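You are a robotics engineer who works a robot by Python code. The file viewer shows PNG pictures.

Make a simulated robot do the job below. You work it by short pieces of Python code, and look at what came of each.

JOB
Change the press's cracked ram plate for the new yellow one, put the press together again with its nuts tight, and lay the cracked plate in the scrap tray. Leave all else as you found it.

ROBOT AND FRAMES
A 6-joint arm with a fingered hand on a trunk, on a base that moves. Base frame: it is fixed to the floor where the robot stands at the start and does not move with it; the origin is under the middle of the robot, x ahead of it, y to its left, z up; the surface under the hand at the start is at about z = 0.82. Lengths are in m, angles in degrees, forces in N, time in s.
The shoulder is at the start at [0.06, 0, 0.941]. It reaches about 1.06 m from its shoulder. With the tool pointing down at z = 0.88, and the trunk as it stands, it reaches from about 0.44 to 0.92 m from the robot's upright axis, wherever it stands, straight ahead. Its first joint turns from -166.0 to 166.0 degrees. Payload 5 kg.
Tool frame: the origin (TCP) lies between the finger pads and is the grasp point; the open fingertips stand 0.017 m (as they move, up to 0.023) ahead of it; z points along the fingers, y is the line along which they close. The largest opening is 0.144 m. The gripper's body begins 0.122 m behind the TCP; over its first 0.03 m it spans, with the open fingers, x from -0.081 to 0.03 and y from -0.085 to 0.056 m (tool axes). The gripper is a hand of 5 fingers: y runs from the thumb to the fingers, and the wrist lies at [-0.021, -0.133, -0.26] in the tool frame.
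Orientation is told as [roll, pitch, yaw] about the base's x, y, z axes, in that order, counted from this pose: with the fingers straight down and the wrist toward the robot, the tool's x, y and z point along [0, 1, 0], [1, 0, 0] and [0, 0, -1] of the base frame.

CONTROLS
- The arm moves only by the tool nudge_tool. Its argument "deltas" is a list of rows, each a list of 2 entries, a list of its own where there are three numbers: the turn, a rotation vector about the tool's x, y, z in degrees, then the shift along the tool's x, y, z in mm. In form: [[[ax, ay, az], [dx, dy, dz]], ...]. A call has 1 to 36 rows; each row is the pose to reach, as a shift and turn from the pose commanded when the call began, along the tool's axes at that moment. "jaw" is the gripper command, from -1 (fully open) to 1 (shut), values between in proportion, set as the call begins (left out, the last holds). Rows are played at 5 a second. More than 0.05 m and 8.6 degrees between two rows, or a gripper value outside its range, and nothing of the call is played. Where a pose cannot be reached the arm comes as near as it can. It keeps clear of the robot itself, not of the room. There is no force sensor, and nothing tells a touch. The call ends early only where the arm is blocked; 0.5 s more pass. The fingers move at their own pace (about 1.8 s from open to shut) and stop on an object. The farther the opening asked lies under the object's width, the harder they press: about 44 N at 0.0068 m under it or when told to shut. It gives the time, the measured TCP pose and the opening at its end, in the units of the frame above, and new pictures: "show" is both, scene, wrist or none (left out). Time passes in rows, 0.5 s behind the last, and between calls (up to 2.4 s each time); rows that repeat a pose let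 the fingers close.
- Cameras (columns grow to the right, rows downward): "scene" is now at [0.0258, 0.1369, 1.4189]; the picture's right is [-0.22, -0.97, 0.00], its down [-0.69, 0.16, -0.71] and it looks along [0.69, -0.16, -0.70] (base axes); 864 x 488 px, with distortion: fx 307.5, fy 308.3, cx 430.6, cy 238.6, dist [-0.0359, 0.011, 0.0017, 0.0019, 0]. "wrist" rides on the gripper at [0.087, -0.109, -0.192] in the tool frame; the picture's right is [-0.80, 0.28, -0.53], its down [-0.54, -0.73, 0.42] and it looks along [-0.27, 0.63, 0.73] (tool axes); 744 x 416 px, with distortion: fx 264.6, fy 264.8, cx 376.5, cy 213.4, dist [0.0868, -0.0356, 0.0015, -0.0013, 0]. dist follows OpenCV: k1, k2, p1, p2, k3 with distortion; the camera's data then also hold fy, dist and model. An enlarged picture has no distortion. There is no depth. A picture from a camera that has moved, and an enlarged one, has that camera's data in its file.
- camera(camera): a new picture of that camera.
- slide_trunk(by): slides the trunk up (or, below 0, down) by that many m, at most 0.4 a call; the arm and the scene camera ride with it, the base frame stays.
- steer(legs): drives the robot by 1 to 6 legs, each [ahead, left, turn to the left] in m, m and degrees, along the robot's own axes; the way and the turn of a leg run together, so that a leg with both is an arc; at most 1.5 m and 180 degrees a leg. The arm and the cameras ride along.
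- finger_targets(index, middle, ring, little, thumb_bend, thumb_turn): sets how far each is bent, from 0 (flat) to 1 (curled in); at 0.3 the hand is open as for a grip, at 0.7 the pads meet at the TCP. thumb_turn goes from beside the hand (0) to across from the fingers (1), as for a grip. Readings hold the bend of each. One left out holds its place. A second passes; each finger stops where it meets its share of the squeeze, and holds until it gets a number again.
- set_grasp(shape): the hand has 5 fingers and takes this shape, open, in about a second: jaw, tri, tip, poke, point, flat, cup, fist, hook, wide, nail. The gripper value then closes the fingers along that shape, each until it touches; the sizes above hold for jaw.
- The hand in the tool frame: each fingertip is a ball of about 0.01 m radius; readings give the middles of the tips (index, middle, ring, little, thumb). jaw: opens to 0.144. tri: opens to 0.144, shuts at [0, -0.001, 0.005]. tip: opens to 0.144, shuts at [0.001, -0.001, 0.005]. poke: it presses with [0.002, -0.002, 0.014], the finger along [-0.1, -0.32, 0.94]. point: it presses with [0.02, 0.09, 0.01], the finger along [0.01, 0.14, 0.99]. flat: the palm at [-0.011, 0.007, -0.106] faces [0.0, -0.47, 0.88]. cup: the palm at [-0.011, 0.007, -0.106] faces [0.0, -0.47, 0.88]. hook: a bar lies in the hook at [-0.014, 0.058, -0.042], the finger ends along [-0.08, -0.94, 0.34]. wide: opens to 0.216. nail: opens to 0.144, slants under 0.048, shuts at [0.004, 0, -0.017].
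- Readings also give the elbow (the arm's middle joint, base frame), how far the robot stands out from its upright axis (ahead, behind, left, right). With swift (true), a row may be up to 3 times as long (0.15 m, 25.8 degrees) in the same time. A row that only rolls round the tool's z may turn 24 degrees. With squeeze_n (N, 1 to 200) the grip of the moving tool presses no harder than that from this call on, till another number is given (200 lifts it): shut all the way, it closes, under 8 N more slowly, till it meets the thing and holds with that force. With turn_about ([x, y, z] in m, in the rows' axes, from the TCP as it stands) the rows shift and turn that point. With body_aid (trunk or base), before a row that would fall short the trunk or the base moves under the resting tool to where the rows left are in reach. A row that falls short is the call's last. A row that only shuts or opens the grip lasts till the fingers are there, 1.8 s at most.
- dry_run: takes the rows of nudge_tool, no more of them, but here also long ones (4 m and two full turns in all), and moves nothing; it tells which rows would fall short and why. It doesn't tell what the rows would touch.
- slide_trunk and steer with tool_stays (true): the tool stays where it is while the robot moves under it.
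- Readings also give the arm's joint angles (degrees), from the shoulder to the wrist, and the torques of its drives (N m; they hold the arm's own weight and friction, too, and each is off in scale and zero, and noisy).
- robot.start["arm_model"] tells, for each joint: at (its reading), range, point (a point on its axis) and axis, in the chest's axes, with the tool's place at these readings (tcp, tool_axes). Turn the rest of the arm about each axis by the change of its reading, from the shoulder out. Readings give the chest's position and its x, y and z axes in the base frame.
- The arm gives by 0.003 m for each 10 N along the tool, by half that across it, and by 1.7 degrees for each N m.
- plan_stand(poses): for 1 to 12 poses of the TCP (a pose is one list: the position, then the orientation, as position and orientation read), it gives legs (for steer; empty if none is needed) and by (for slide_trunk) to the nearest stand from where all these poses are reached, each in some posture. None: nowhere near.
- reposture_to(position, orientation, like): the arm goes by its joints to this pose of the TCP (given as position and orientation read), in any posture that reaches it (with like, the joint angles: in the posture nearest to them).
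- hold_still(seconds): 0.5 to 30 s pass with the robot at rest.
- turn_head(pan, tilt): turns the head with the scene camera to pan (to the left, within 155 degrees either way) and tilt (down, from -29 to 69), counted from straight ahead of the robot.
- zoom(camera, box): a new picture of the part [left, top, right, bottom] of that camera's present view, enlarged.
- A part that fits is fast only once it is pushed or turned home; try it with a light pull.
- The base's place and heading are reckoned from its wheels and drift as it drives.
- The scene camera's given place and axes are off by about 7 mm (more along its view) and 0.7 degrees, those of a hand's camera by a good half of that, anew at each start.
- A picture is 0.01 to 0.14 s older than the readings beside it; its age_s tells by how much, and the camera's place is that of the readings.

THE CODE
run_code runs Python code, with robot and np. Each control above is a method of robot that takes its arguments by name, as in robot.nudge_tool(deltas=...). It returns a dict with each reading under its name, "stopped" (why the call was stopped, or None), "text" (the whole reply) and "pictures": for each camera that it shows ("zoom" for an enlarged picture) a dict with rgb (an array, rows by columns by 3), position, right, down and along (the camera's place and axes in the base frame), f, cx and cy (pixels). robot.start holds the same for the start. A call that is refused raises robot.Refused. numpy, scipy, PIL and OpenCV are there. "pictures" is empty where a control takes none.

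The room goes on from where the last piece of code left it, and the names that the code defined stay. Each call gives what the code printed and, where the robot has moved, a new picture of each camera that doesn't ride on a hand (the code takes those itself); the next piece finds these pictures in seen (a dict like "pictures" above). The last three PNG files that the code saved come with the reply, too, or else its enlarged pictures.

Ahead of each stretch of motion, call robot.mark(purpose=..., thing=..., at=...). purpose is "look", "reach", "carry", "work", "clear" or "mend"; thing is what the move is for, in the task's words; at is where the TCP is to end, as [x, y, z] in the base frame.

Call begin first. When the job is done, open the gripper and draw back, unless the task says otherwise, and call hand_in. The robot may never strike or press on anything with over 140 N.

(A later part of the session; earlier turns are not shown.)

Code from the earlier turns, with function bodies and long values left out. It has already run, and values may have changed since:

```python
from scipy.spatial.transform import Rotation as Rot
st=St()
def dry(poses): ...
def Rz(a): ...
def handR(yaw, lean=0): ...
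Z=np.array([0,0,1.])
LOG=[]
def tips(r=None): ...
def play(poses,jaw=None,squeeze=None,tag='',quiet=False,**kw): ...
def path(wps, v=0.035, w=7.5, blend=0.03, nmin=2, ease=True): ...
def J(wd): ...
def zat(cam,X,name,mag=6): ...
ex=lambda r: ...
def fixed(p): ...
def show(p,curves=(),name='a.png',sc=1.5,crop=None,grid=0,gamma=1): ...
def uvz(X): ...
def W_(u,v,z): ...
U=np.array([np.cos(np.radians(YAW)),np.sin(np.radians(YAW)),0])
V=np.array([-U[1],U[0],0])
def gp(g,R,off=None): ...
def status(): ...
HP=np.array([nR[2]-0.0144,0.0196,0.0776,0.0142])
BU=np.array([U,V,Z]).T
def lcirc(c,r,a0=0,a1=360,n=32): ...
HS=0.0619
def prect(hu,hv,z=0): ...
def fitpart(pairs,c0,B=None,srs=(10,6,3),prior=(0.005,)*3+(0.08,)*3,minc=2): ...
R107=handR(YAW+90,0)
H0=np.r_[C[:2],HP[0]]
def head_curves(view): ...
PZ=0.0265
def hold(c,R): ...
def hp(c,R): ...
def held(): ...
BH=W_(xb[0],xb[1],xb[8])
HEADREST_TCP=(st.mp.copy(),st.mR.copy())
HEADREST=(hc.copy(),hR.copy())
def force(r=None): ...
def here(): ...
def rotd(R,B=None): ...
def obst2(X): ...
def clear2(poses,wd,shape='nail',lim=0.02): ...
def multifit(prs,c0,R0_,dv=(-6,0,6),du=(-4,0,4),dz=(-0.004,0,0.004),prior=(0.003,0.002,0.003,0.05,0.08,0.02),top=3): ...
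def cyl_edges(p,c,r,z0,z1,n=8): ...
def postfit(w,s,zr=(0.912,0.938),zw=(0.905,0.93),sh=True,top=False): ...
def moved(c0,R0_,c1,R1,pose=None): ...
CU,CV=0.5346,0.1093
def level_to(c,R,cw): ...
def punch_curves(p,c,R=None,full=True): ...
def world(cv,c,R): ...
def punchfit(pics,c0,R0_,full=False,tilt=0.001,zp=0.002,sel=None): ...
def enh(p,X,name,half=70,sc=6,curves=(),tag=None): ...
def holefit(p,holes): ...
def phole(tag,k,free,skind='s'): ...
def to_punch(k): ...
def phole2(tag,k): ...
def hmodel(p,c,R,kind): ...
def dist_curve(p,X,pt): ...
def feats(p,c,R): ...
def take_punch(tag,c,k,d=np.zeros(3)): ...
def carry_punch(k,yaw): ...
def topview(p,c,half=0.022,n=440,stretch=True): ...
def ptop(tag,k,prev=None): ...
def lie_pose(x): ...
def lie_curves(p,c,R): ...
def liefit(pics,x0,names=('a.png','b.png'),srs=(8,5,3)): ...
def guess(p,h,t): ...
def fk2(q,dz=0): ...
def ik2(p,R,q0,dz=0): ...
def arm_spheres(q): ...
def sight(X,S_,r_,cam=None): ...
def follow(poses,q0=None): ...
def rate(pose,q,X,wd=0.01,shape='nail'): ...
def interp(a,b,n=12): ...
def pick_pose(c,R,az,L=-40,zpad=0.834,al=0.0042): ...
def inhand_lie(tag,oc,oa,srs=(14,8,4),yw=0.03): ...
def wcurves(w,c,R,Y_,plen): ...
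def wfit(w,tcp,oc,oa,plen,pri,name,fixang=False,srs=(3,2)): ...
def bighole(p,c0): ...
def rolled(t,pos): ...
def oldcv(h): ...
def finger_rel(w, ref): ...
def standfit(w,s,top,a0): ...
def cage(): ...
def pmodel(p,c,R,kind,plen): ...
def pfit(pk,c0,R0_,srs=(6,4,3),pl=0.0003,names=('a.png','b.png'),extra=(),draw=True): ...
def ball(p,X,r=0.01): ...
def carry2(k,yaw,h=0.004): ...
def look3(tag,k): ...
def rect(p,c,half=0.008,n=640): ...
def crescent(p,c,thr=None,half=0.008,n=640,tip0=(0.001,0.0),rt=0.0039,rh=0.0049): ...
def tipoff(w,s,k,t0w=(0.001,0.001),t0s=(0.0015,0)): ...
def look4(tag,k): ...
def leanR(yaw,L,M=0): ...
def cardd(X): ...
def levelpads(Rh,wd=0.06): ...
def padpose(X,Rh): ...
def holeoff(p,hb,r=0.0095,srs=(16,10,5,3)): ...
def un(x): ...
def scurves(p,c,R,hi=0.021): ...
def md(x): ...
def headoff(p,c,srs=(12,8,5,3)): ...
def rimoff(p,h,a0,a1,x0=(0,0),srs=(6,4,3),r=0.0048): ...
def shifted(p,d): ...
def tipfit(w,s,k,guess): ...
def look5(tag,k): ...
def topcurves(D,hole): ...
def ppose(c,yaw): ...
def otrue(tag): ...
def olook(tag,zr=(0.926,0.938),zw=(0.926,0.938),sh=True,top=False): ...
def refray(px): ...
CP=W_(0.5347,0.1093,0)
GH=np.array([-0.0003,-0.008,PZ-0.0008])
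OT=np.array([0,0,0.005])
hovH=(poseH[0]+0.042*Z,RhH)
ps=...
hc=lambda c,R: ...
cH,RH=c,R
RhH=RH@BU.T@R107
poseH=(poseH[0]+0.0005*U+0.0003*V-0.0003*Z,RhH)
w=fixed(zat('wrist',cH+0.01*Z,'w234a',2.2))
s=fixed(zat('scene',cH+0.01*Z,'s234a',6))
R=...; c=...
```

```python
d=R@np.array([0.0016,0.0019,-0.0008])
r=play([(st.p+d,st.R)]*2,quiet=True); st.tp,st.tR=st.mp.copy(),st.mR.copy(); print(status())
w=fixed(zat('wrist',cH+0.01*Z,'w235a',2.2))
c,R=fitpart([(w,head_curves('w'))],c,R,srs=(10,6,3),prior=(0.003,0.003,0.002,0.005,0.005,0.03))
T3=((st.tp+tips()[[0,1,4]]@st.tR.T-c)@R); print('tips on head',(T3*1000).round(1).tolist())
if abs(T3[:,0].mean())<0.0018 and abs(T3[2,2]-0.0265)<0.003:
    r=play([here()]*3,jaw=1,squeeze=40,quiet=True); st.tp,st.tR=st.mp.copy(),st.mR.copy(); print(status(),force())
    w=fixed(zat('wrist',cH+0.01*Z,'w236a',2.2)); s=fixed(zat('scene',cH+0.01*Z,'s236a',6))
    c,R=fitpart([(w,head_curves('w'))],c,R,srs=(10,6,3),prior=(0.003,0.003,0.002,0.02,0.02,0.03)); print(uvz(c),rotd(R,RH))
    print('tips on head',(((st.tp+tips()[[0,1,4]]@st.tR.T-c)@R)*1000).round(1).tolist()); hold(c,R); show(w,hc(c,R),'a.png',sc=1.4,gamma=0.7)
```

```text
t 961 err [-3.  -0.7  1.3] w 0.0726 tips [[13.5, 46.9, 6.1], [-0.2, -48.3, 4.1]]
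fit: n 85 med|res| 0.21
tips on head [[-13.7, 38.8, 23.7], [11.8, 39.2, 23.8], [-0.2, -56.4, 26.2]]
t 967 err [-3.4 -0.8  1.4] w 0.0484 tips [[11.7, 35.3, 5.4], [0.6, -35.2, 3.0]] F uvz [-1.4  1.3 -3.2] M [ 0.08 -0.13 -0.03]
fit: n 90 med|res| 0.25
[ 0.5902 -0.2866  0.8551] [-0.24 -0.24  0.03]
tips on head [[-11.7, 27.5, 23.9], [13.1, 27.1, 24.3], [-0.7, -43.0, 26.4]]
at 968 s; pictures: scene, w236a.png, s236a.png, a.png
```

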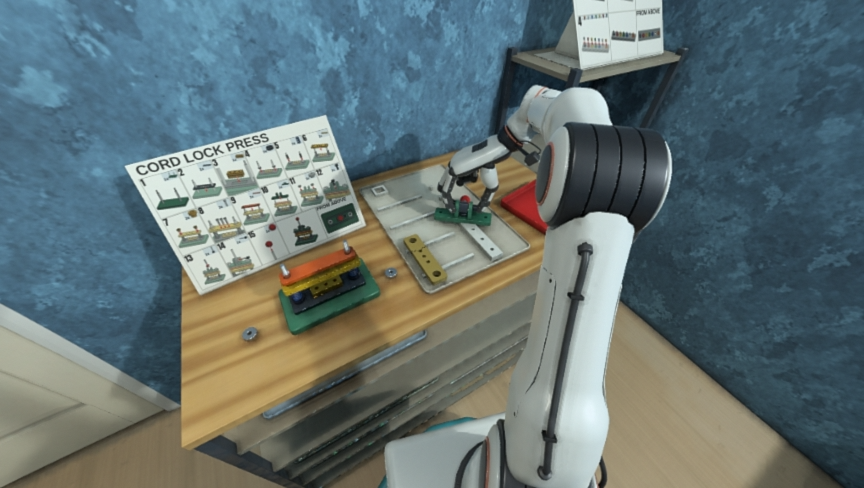

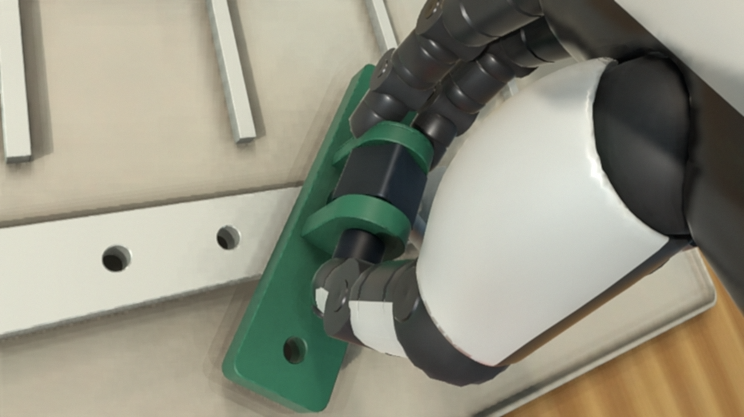

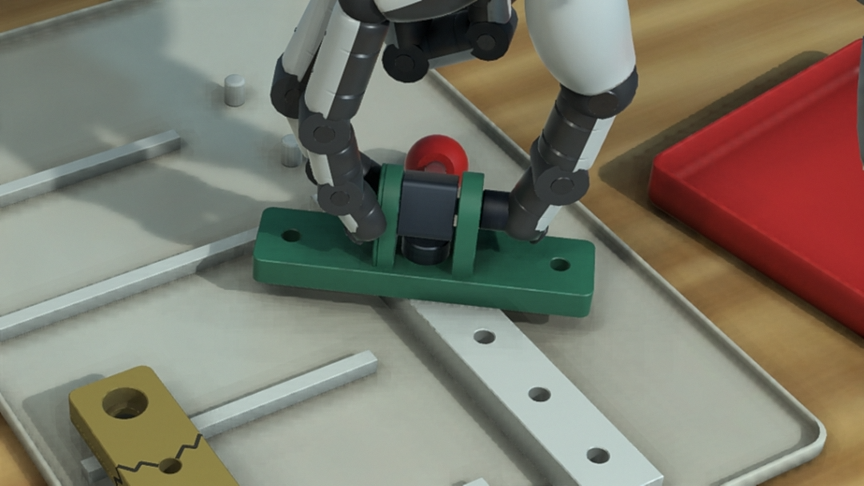

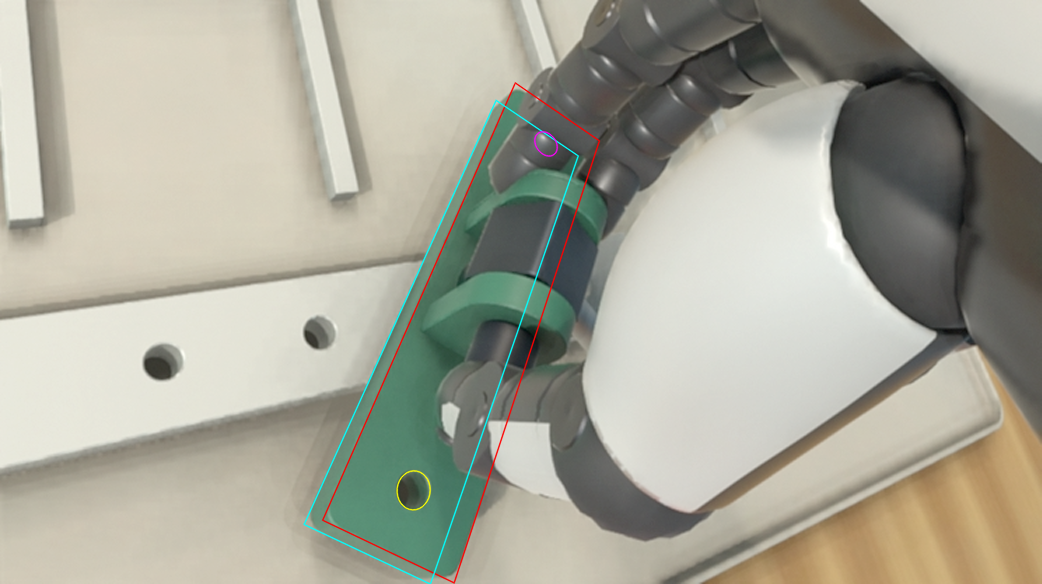

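```python
robot.mark(purpose='carry',thing='press head',at=[float(x) for x in W_(CU,CV-0.008,0.99)])
r=play([(st.p+z*Z,st.R) for z in (0.002,0.005,0.009,0.014,0.02,0.027,0.033,0.038)],quiet=True); st.tp,st.tR=st.mp.copy(),st.mR.copy(); print(status(),force())
c0,R0_=held()
w=fixed(zat('wrist',c0+0.01*Z,'w237a',2.2)); s=fixed(zat('scene',c0+0.005*Z,'s237a',5))
c,R=fitpart([(w,head_curves('w')+[lcirc([0,-HS,0],0.00475)]),(s,head_curves('scene')[:2]+head_curves('scene')[4:]+[lcirc([0,sg*HS,0],0.00475) for sg in (1,-1)])],c0,R0_,srs=(14,10,6,3),prior=(0.003,0.003,0.003,0.05,0.08,0.03)); print(uvz(c),rotd(R,Rz(-40)@BU))
print('tips on head',(((st.tp+tips()[[0,1,4]]@st.tR.T-c)@R)*1000).round(1).tolist())
show(w,hc(c,R),'a.png',sc=1.4,gamma=0.7); show(s,hc(c,R),'b.png',sc=1.4,gamma=0.7)
```

```text
t 970 err [-2.3 -1.9 -3.7] w 0.0465 tips [[11.7, 35.3, 5.4], [0.6, -35.2, 3.0]] F uvz [  1.2   0.2 -16.9] M [-0.08 -0.14 -0.19]
fit: n 258 med|res| 0.51
[ 0.5901 -0.2867  0.8858] [-0.54  4.62  0.55]
tips on head [[-12.2, 26.8, 25.6], [12.5, 26.3, 27.7], [-1.5, -43.8, 28.2]]
at 971 s; pictures: scene, s237a.png, a.png, b.png
```

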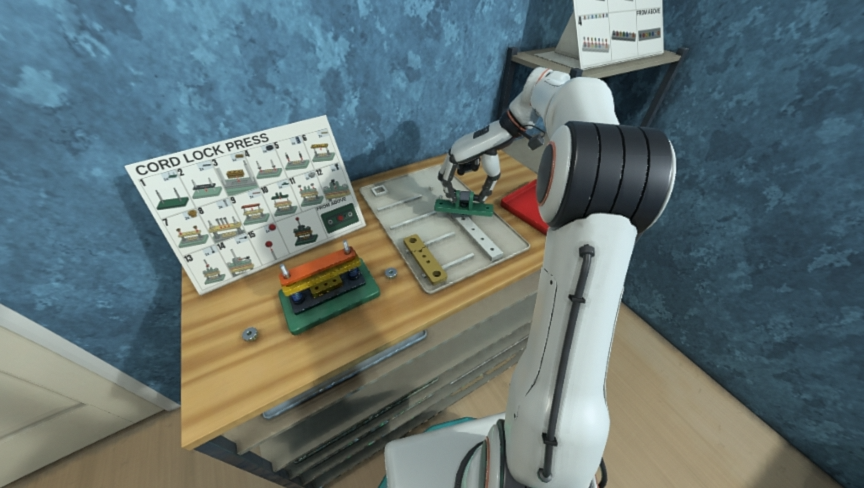

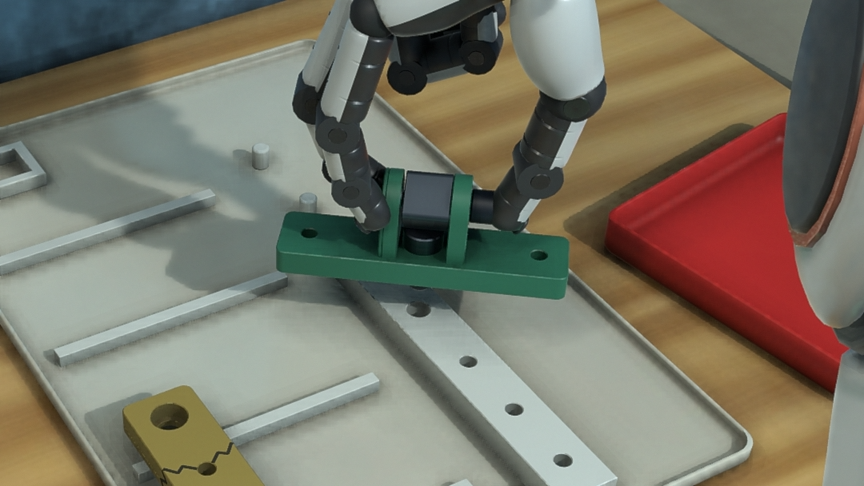

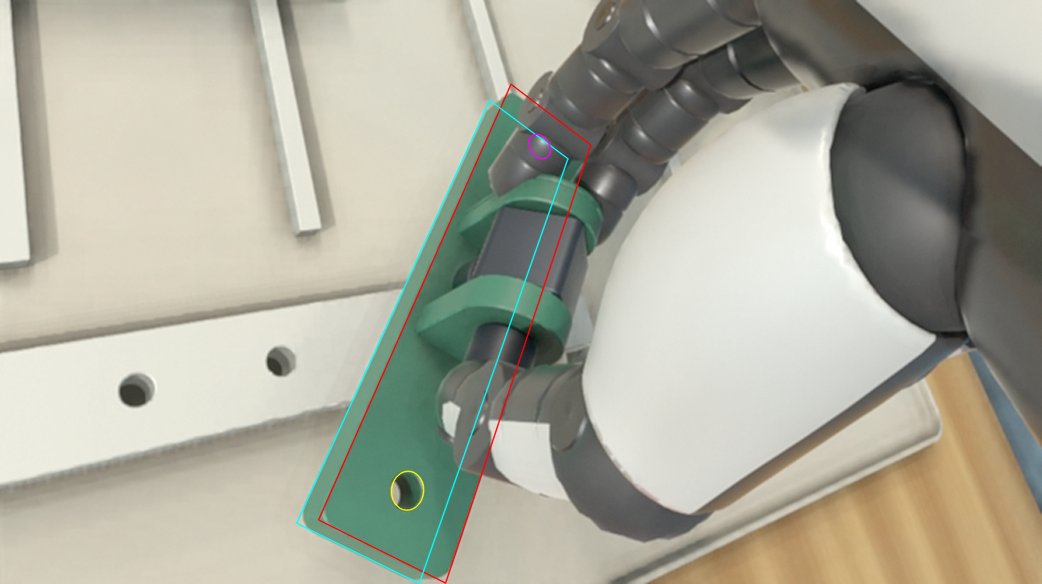

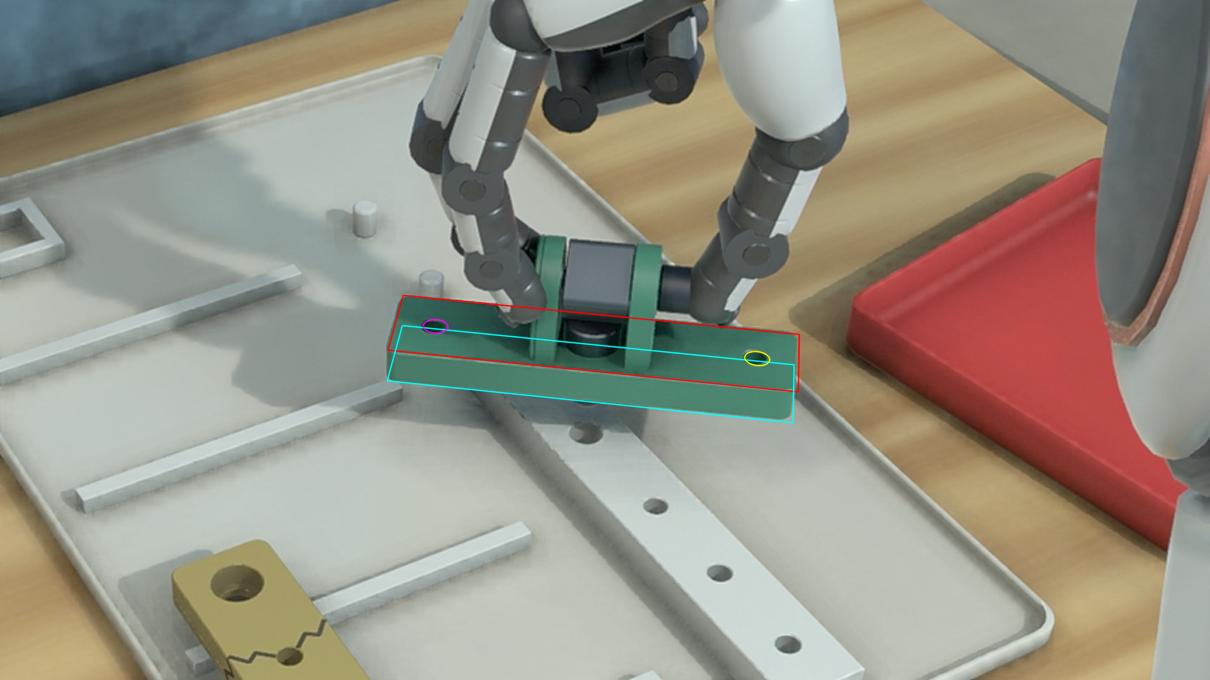

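```python
hold(c,R)
def hpose(c,yaw): p,Rt=hp(c,Rz(yaw)@BU); return (p+0.0048*Z,Rt)
tg=hpose(CP+0.9845*Z,1.2); tg=(tg[0]+0.0003*U+0.0003*V,tg[1])
ps=path([(st.p+0.045*Z,st.R),hpose(W_(0.565,-0.16,0.995),-24),hpose(W_(0.54,0.04,1.012),-2),(tg[0]+0.018*Z,tg[1]),tg],v=0.021,w=4,blend=0.02)
pts=np.array([[a,b,-0.0142] for a in (-0.0196,0.0196) for b in np.linspace(-0.0776,0.0776,16)]+[[0,0,-0.027]])
kn=np.array([0.067,0,PZ-0.0646])
print(len(ps),[round(min(float(d.min()) for n,d in obst2(p-0.0048*Z+(st.oc+pts@st.oR.T)@R.T).items())*1000) for p,R in ps],[round(min(float(d.min()) for n,d in obst2((p-0.0048*Z+R@(st.oc+st.oR@kn))[None]).items())*1000-19) for p,R in ps],clear2(ps,0.046,'tri',0.03)); print(dry(ps)[:60])
r=play(ps); print(status(),force())
def hlook(tag,zr=(0.934,0.94),zw=None,sh=True,top=False):
    otrue(tag); c0=st.tp+st.tR@st.oc; R0_=st.tR@st.oR
    w=fixed(zat('wrist',c0-0.015*R0_[:,1]-0.012*Z,'w'+tag+'a',2.4)); s=fixed(zat('scene',c0-0.012*Z,'s'+tag+'a',6))
    PR=[(w,head_curves('w')+[lcirc([0,-HS,0],0.00475)]),(s,head_curves('scene')[:2]+head_curves('scene')[4:]+[lcirc([0,sg*HS,0],0.00475) for sg in (1,-1)])]
    c,R=multifit(PR,c0,R0_,dv=(-2,0,2),du=(0,),dz=(-0.0015,0.0015),prior=(0.002,0.002,0.002,0.03,0.05,0.02),top=2)
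    (L,Rr),m=postfit(None,s,zr=zr,zw=None,sh=sh,top=top)
    for sg,P_ in ((1,L),(-1,Rr)): print('  hole-post',sg,(uvz(c+R@np.array([0,sg*HS,-HP[3]])-P_)*1000).round(1))
    print('  tips on head',(((st.tp+tips()[[0,1,4]]@st.tR.T-c)@R)*1000).round(1).tolist())
    for (p,_),n in zip(PR,('a.png','b.png')): show(p,hc(c,R)+[e for q,e in m if q is p]+([e for P_ in (L,Rr) for e in cyl_edges(p,P_.copy(),0.004,0.944,0.96)]),n,sc=1.5,gamma=0.7)
    st.oc=st.tR.T@(c-st.tp); st.oR=st.tR.T@R
    return c,R,L,Rr
c,R,L,Rr=hlook('238')
```

```text
25 [45, 59, 77, 91, 100, 109, 119, 128, 138, 130, 114, 93, 73, 53, 37, 28, 28, 30, 29, 19, 23, 31, 25, 20, 17] [9, 23, 42, 56, 66, 76, 86, 97, 107, 115, 119, 121, 123, 125, 111, 93, 78, 66, 57, 50, 50, 52, 47, 41, 37] {}
every row is in reach
fingertips at the last pose, as now be
t 979.7 pos [0.4793, 0.2549, 1.016] ori [-3.7, -0.2, 108.0] w 0.0464 | err mm [-2.   2.2 -4.8] deg [-0.28  0.14 -0.06] stopped: None
t 980 err [-2.   2.2 -4.8] w 0.0464 tips [[11.7, 35.3, 5.4], [-0.7, -33.3, 3.5]] F uvz [  0.7   1.2 -15.7] M [-0.14  0.08 -0.09]
true-cmd uvz mm [-1.5  2.9 -4.8] z 1.016
  172 [533.6 111.5 983.9] [-0.66  0.34  1.78]
  171 [533.6 111.5 983.8] [-0.66  0.39  1.79]
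fit: n 63 med|res| 0.45
 posts [534.2 109.3   1.2]
  hole-post 1 [ -1.5   2.  969. ]
  hole-post -1 [  0.    2.1 970.4]
  tips on head [[-12.1, 27.6, 26.4], [12.6, 26.8, 28.6], [-0.8, -41.2, 28.1]]
at 983 s; pictures: scene, s238a.png, a.png, b.png
```

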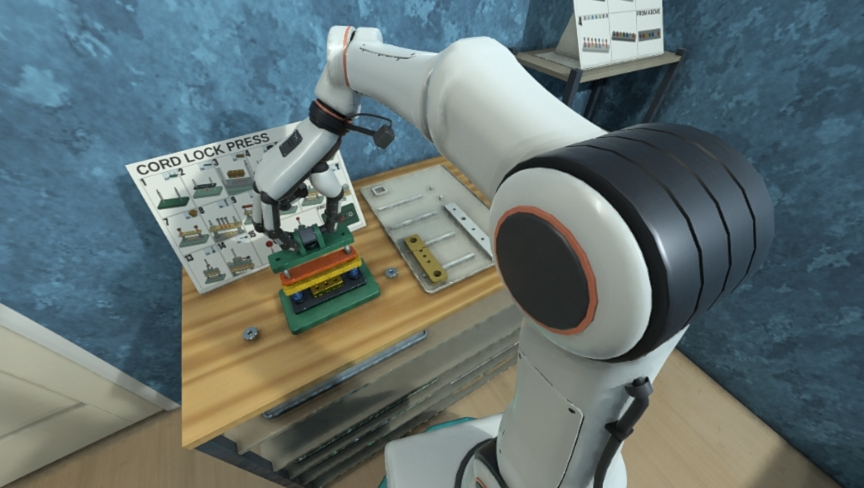

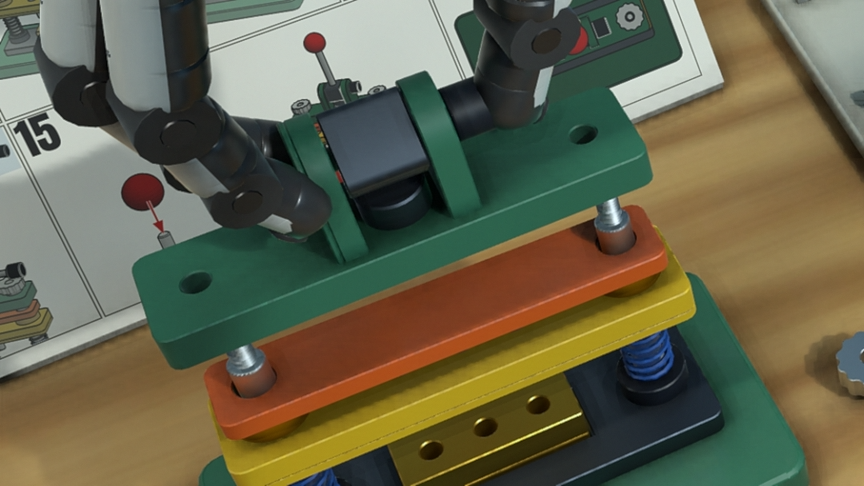

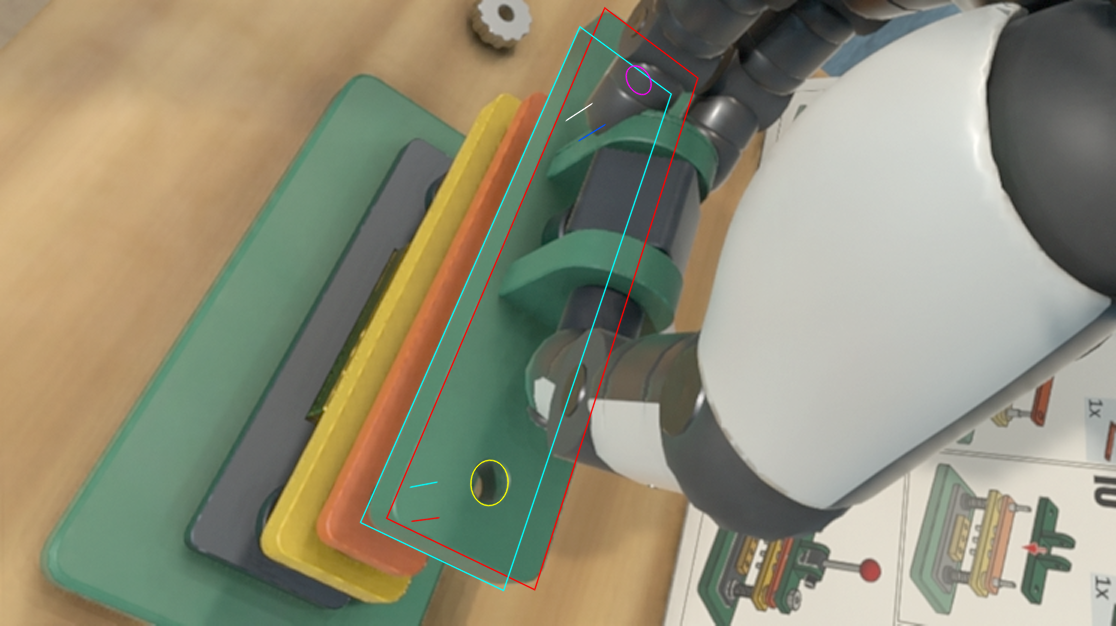

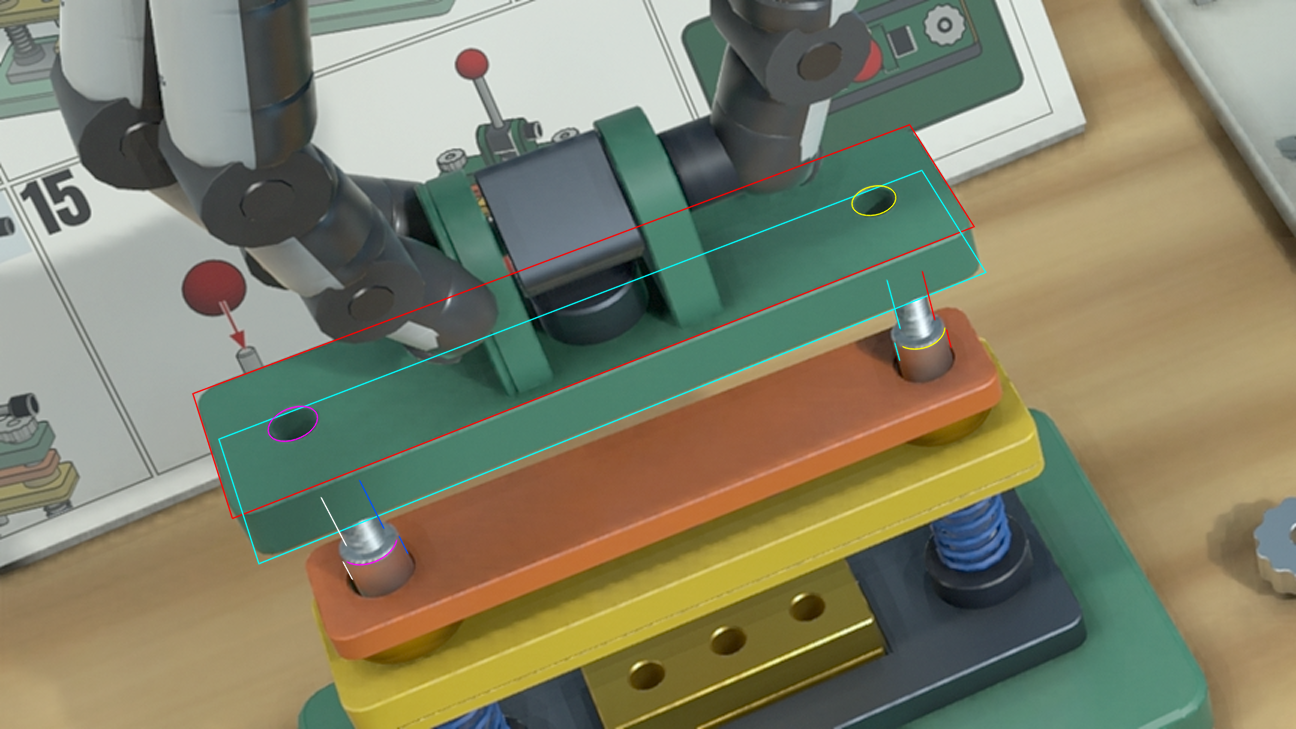

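```python
CP=W_(0.5345,0.1093,0); RT_=Rz(1.15)@BU
pa=moved(c,R,CP+0.9812*Z,RT_)
r=play([interp(here(),pa,3)[1],pa]); print(status(),force())
c,R,L,Rr=hlook('239')
```

```text
t 986.7 pos [0.4825, 0.2515, 1.013] ori [-3.8, -0.7, 107.1] w 0.0464 | err mm [-0.2  1.1 -5. ] deg [-0.51  0.32 -0.32] stopped: None
t 987 err [-0.2  1.1 -5. ] w 0.0464 tips [[11.7, 35.3, 5.4], [0.2, -35.0, 4.2]] F uvz [ -0.2   0.9 -15.8] M [-0.08 -0.1  -0.19]
true-cmd uvz mm [-0.8  2.3 -5.1] z 1.0128
  149 [534.8 108.6 980.8] [-0.9   0.33 -0.42]
  149 [534.8 108.6 980.8] [-0.89  0.36 -0.41]
fit: n 63 med|res| 0.53
 posts [534.  109.4   1.1]
  hole-post 1 [  2.3  -1.  965.6]
  hole-post -1 [ -0.8  -1.  967.6]
  tips on head [[-12.6, 26.8, 26.6], [12.1, 26.6, 29.0], [-0.6, -43.4, 26.7]]
at 990 s; pictures: scene, s239a.png, a.png, b.png
```

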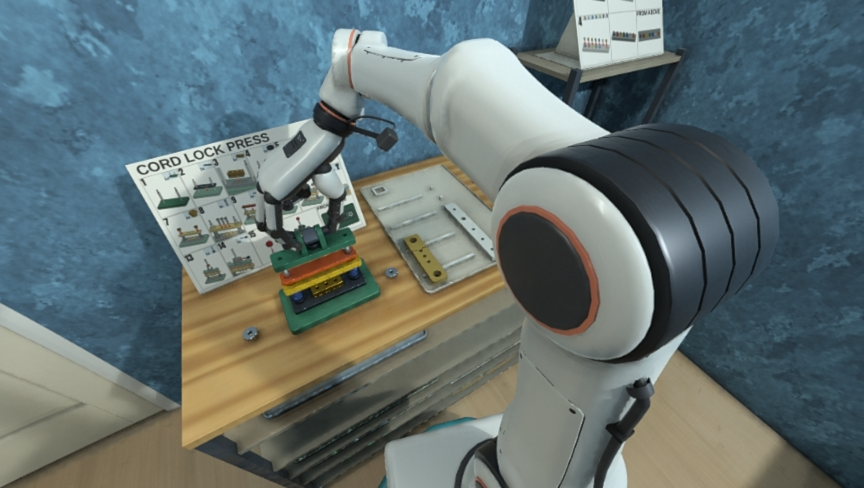

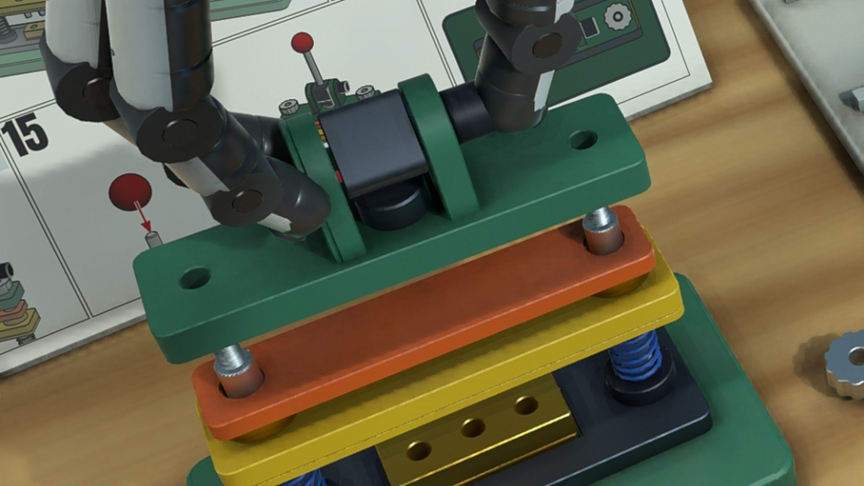

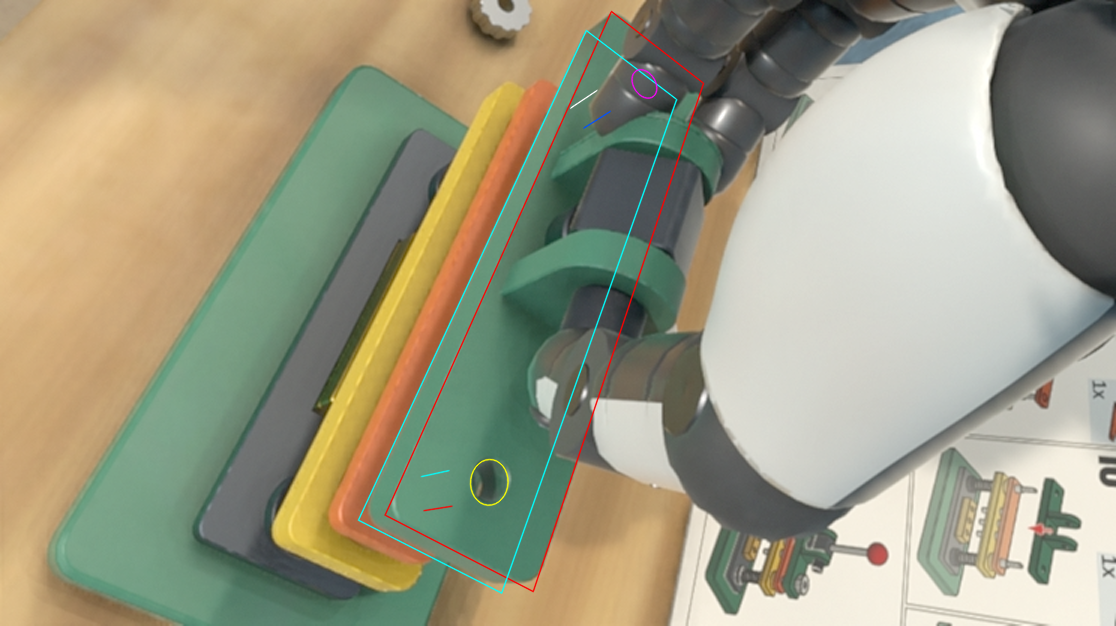

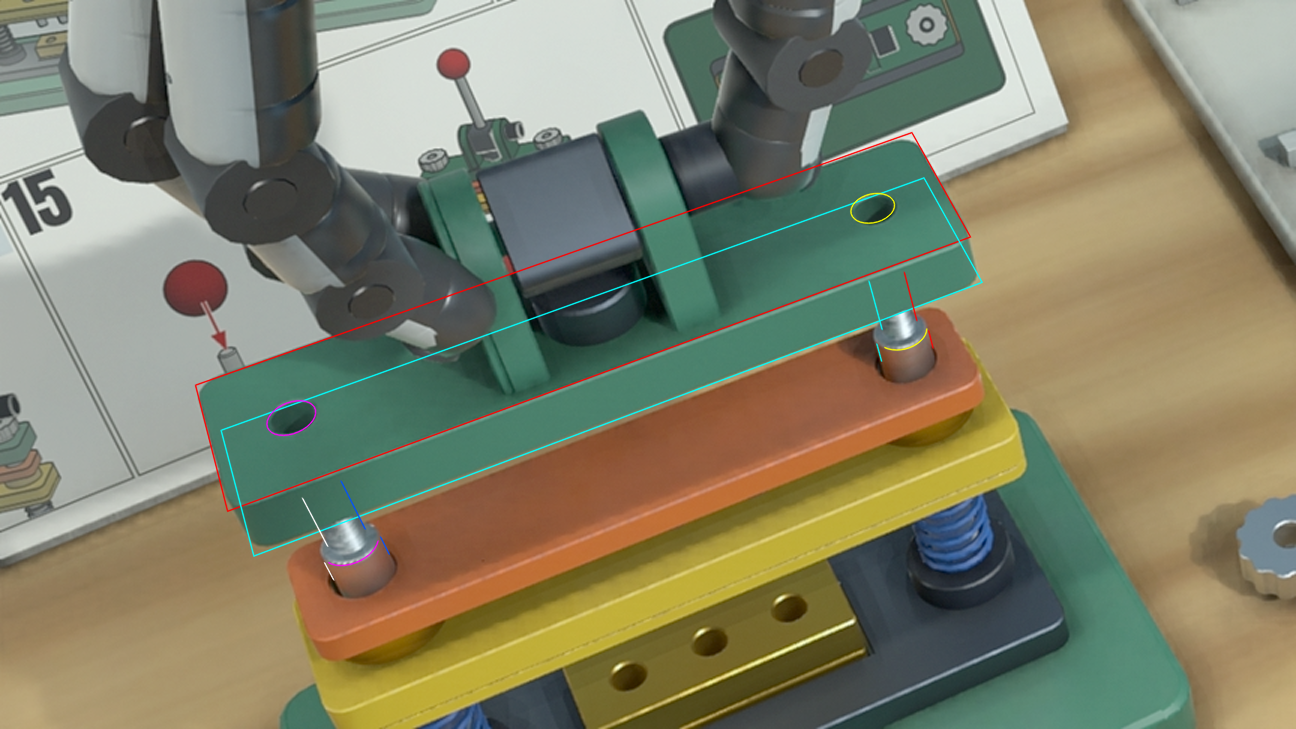

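```python
rv=Rot.from_matrix(RT_@R.T).as_rotvec()*0.72
pa=moved(c,R,c+0.75*(CP+0.981*Z-c),ex(rv)@R)
r=play([pa]*2); print(status(),force())
c,R,L,Rr=hlook('240')
```

```text
t 993.7 pos [0.4814, 0.2525, 1.0135] ori [-4.4, -1.5, 108.5] w 0.0462 | err mm [-1.1  2.1 -4.5] deg [-0.26  0.02 -0.06] stopped: None
t 994 err [-1.1  2.1 -4.5] w 0.0462 tips [[13.5, 35.9, 5.1], [1.1, -34.6, 4.0]] F uvz [  0.9   0.6 -16.2] M [ 0.18 -0.08 -0.17]
true-cmd uvz mm [-0.7  2.2 -3.9] z 1.0141
  163 [535.  108.4 980.9] [ 0.35 -0.72  0.73]
  163 [535.  108.4 980.9] [ 0.33 -0.86  0.71]
fit: n 62 med|res| 0.47
 posts [534.  109.4   1.1]
  hole-post 1 [  1.5  -0.8 967. ]
  hole-post -1 [  0.9  -0.8 966.3]
  tips on head [[-14.5, 28.3, 28.1], [9.8, 27.0, 29.3], [-1.2, -42.1, 28.6]]
at 997 s; pictures: scene, s240a.png, a.png, b.png
```

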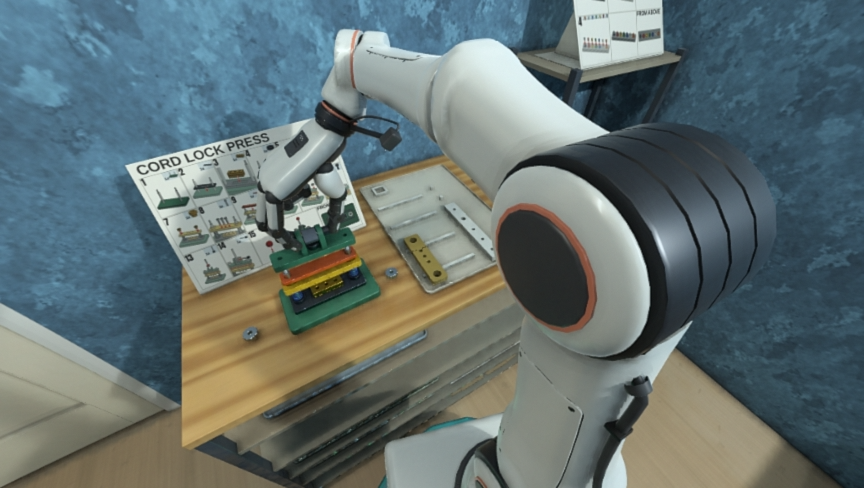

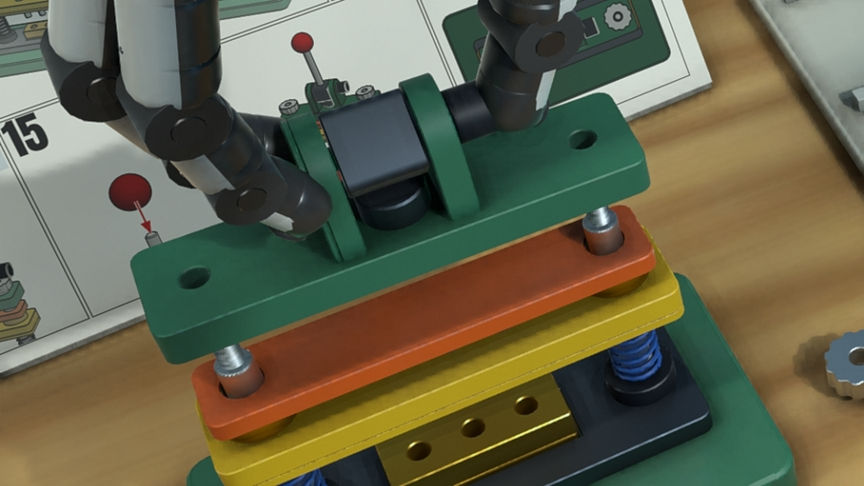

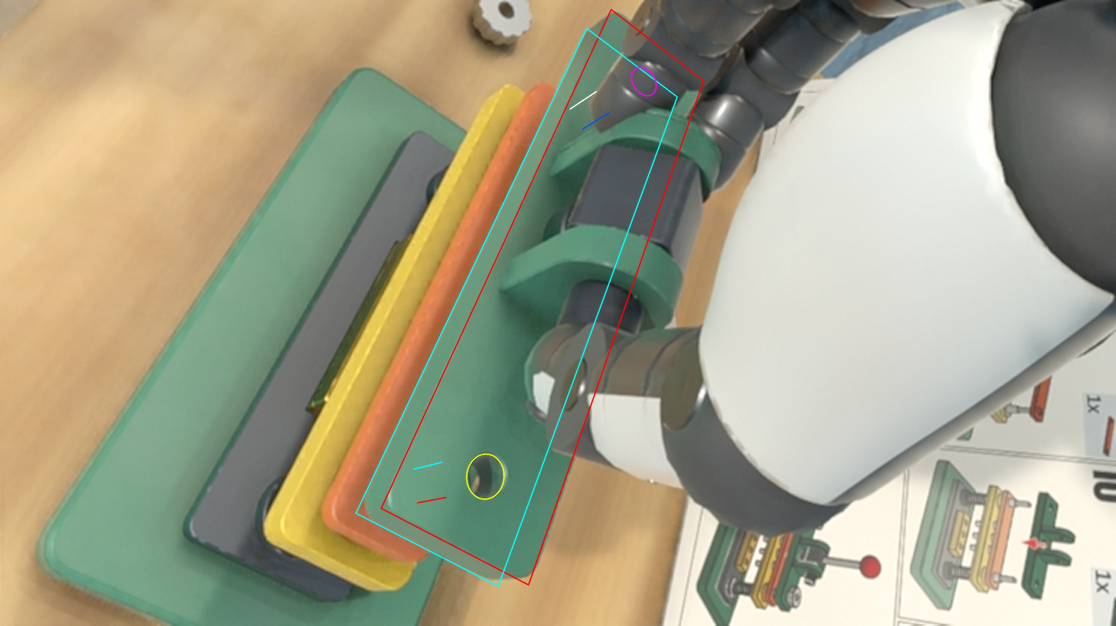

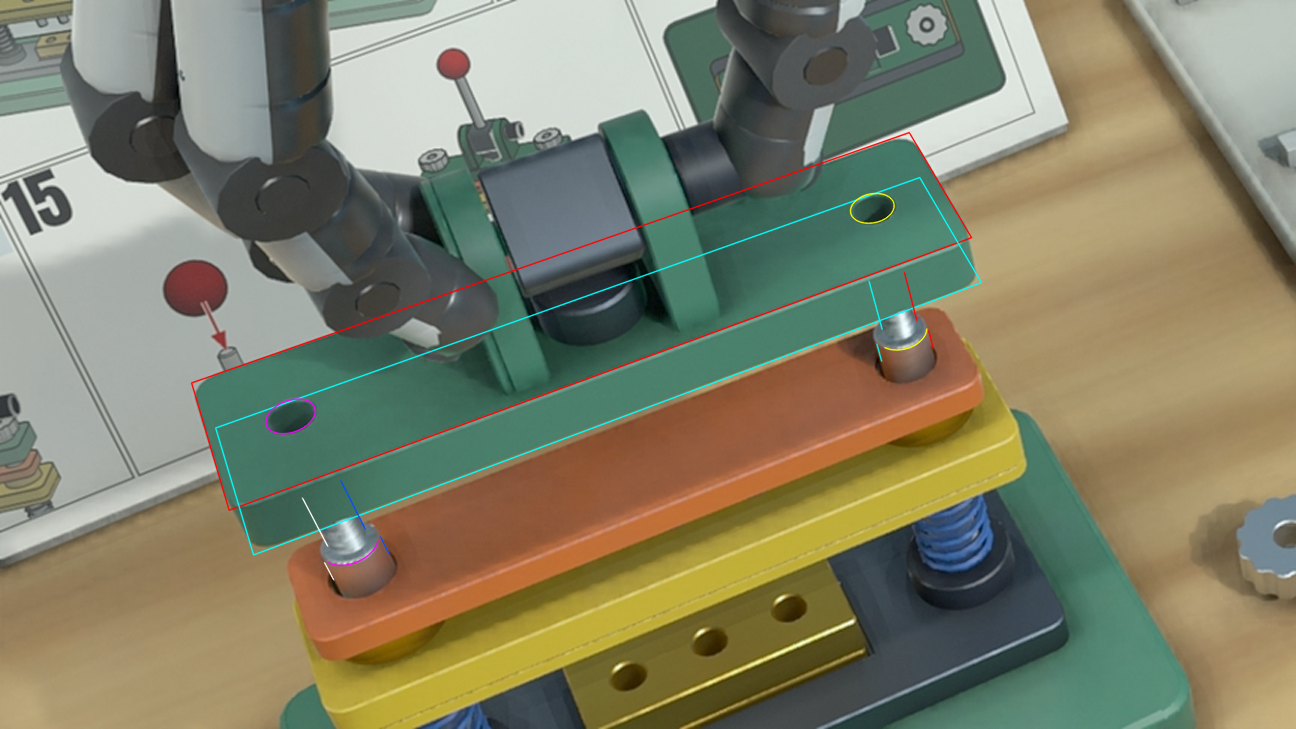

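```python
p0=st.p.copy()-0.0007*U+0.0007*V
r=play([(p0-z*Z,st.R) for z in (0.0005,0.002,0.0035,0.005,0.007)]); print(status(),force())
if st.mp[2]-st.p[2]<-0.0032:
    r=play([(p0-z*Z,st.R) for z in (0.010,0.014,0.018,0.021)]); print(status(),force())
st.tp,st.tR=st.mp.copy(),st.mR.copy(); c0,R0_=held(); print(uvz(c0))
s=fixed(zat('scene',c0-0.012*Z,'s241a',6)); w=fixed(zat('wrist',c0-0.015*R0_[:,1]-0.012*Z,'w241a',2.4))
```

```text
t 1001.6 pos [0.4805, 0.2513, 1.0073] ori [-4.2, -1.5, 108.5] w 0.0458 | err mm [-1.1  0.4 -3.7] deg [-0.32  0.21 -0.05] stopped: None
t 1002 err [-1.1  0.4 -3.7] w 0.0458 tips [[12.2, 35.3, 5.0], [1.1, -34.6, 4.0]] F uvz [  0.9   0.3 -15.5] M [0.18 0.11 0.02]
t 1003.0 pos [0.4807, 0.2521, 0.9921] ori [-4.4, -1.6, 108.6] w 0.0458 | err mm [-0.9  1.2 -4.9] deg [-0.16  0.05  0.04] stopped: None
t 1003 err [-0.9  1.2 -4.9] w 0.0458 tips [[12.2, 35.3, 5.0], [-0.5, -34.3, 4.1]] F uvz [  1.1   3.3 -13.9] M [ 0.04  0.05 -0.08]
[0.5346 0.1084 0.9588]
at 1004 s; pictures: scene, s241a.png, w241a.png
```

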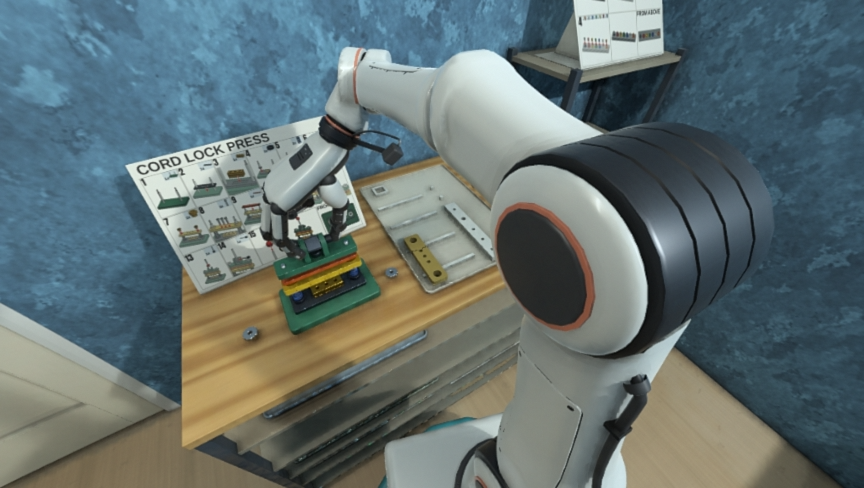

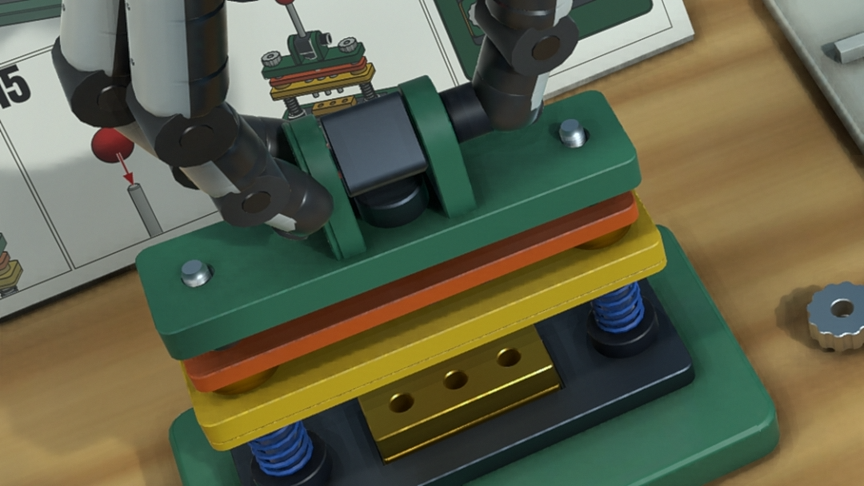

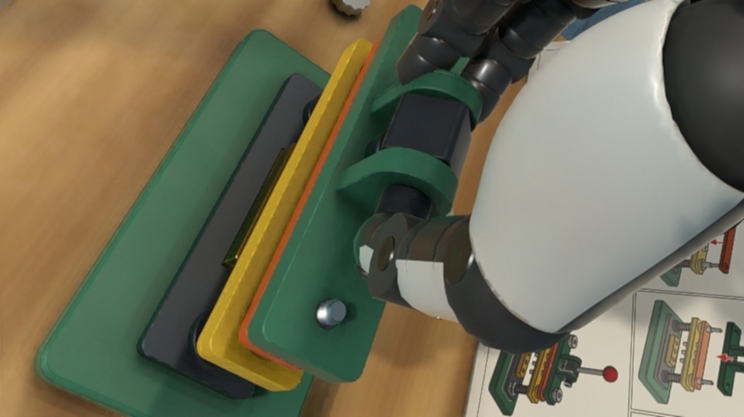

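```python
p0=st.p.copy()+0.0005*V
r=play([(p0-z*Z,st.R) for z in (0.002,0.0045,0.007)]); print(status(),force())
robot.mark(purpose='clear',thing='press head',at=[float(x) for x in st.p+0.05*Z])
r=play([here()]*2,jaw=J(0.074)); print(status(),force())
otrue('242'); c0=CP+0.957*Z
w=fixed(zat('wrist',c0-0.015*V-0.012*Z,'w242a',2.4)); s=fixed(zat('scene',c0-0.012*Z,'s242a',6))
PR=[(w,head_curves('w')),(s,head_curves('scene')[:2]+head_curves('scene')[4:])]
c,R=multifit(PR,c0,RT_,dv=(0,3,6),du=(0,),dz=(-0.001,0.001),prior=(0.002,0.002,0.002,0.03,0.05,0.02),top=2)
show(w,hc(c,R),'a.png',sc=1.4,gamma=0.7); show(s,hc(c,R),'b.png',sc=1.4,gamma=0.7)
```

```text
t 1007.7 pos [0.4806, 0.2523, 0.9909] ori [-4.3, -1.4, 108.4] w 0.0454 | err mm [-0.8  0.9  0.9] deg [-0.38  0.08 -0.16] stopped: None
t 1008 err [-0.8  0.9  0.9] w 0.0454 tips [[12.2, 35.3, 5.0], [-0.5, -34.3, 4.1]] F uvz [ 0.7  1.6 -3.8] M [0.12 0.14 0.02]
t 1010.2 pos [0.4818, 0.2506, 0.9889] ori [-4.4, -1.5, 108.6] w 0.0741 | err mm [ 0.4 -0.8 -1.1] deg [-0.26  0.02  0.04] stopped: None
t 1010 err [ 0.4 -0.8 -1.1] w 0.0741 tips [[11.7, 47.0, 6.3], [-0.6, -48.8, 4.2]] F uvz [ 0.4  0.9 -1.8] M [-0.12  0.04 -0.04]
true-cmd uvz mm [-0.8 -0.5 -0.5] z 0.9895
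  139 [535.7 109.2 958.3] [1.16 5.59 1.41]
  139 [535.7 109.2 958.3] [1.15 5.57 1.39]
at 1010 s; pictures: scene, s242a.png, a.png, b.png
```

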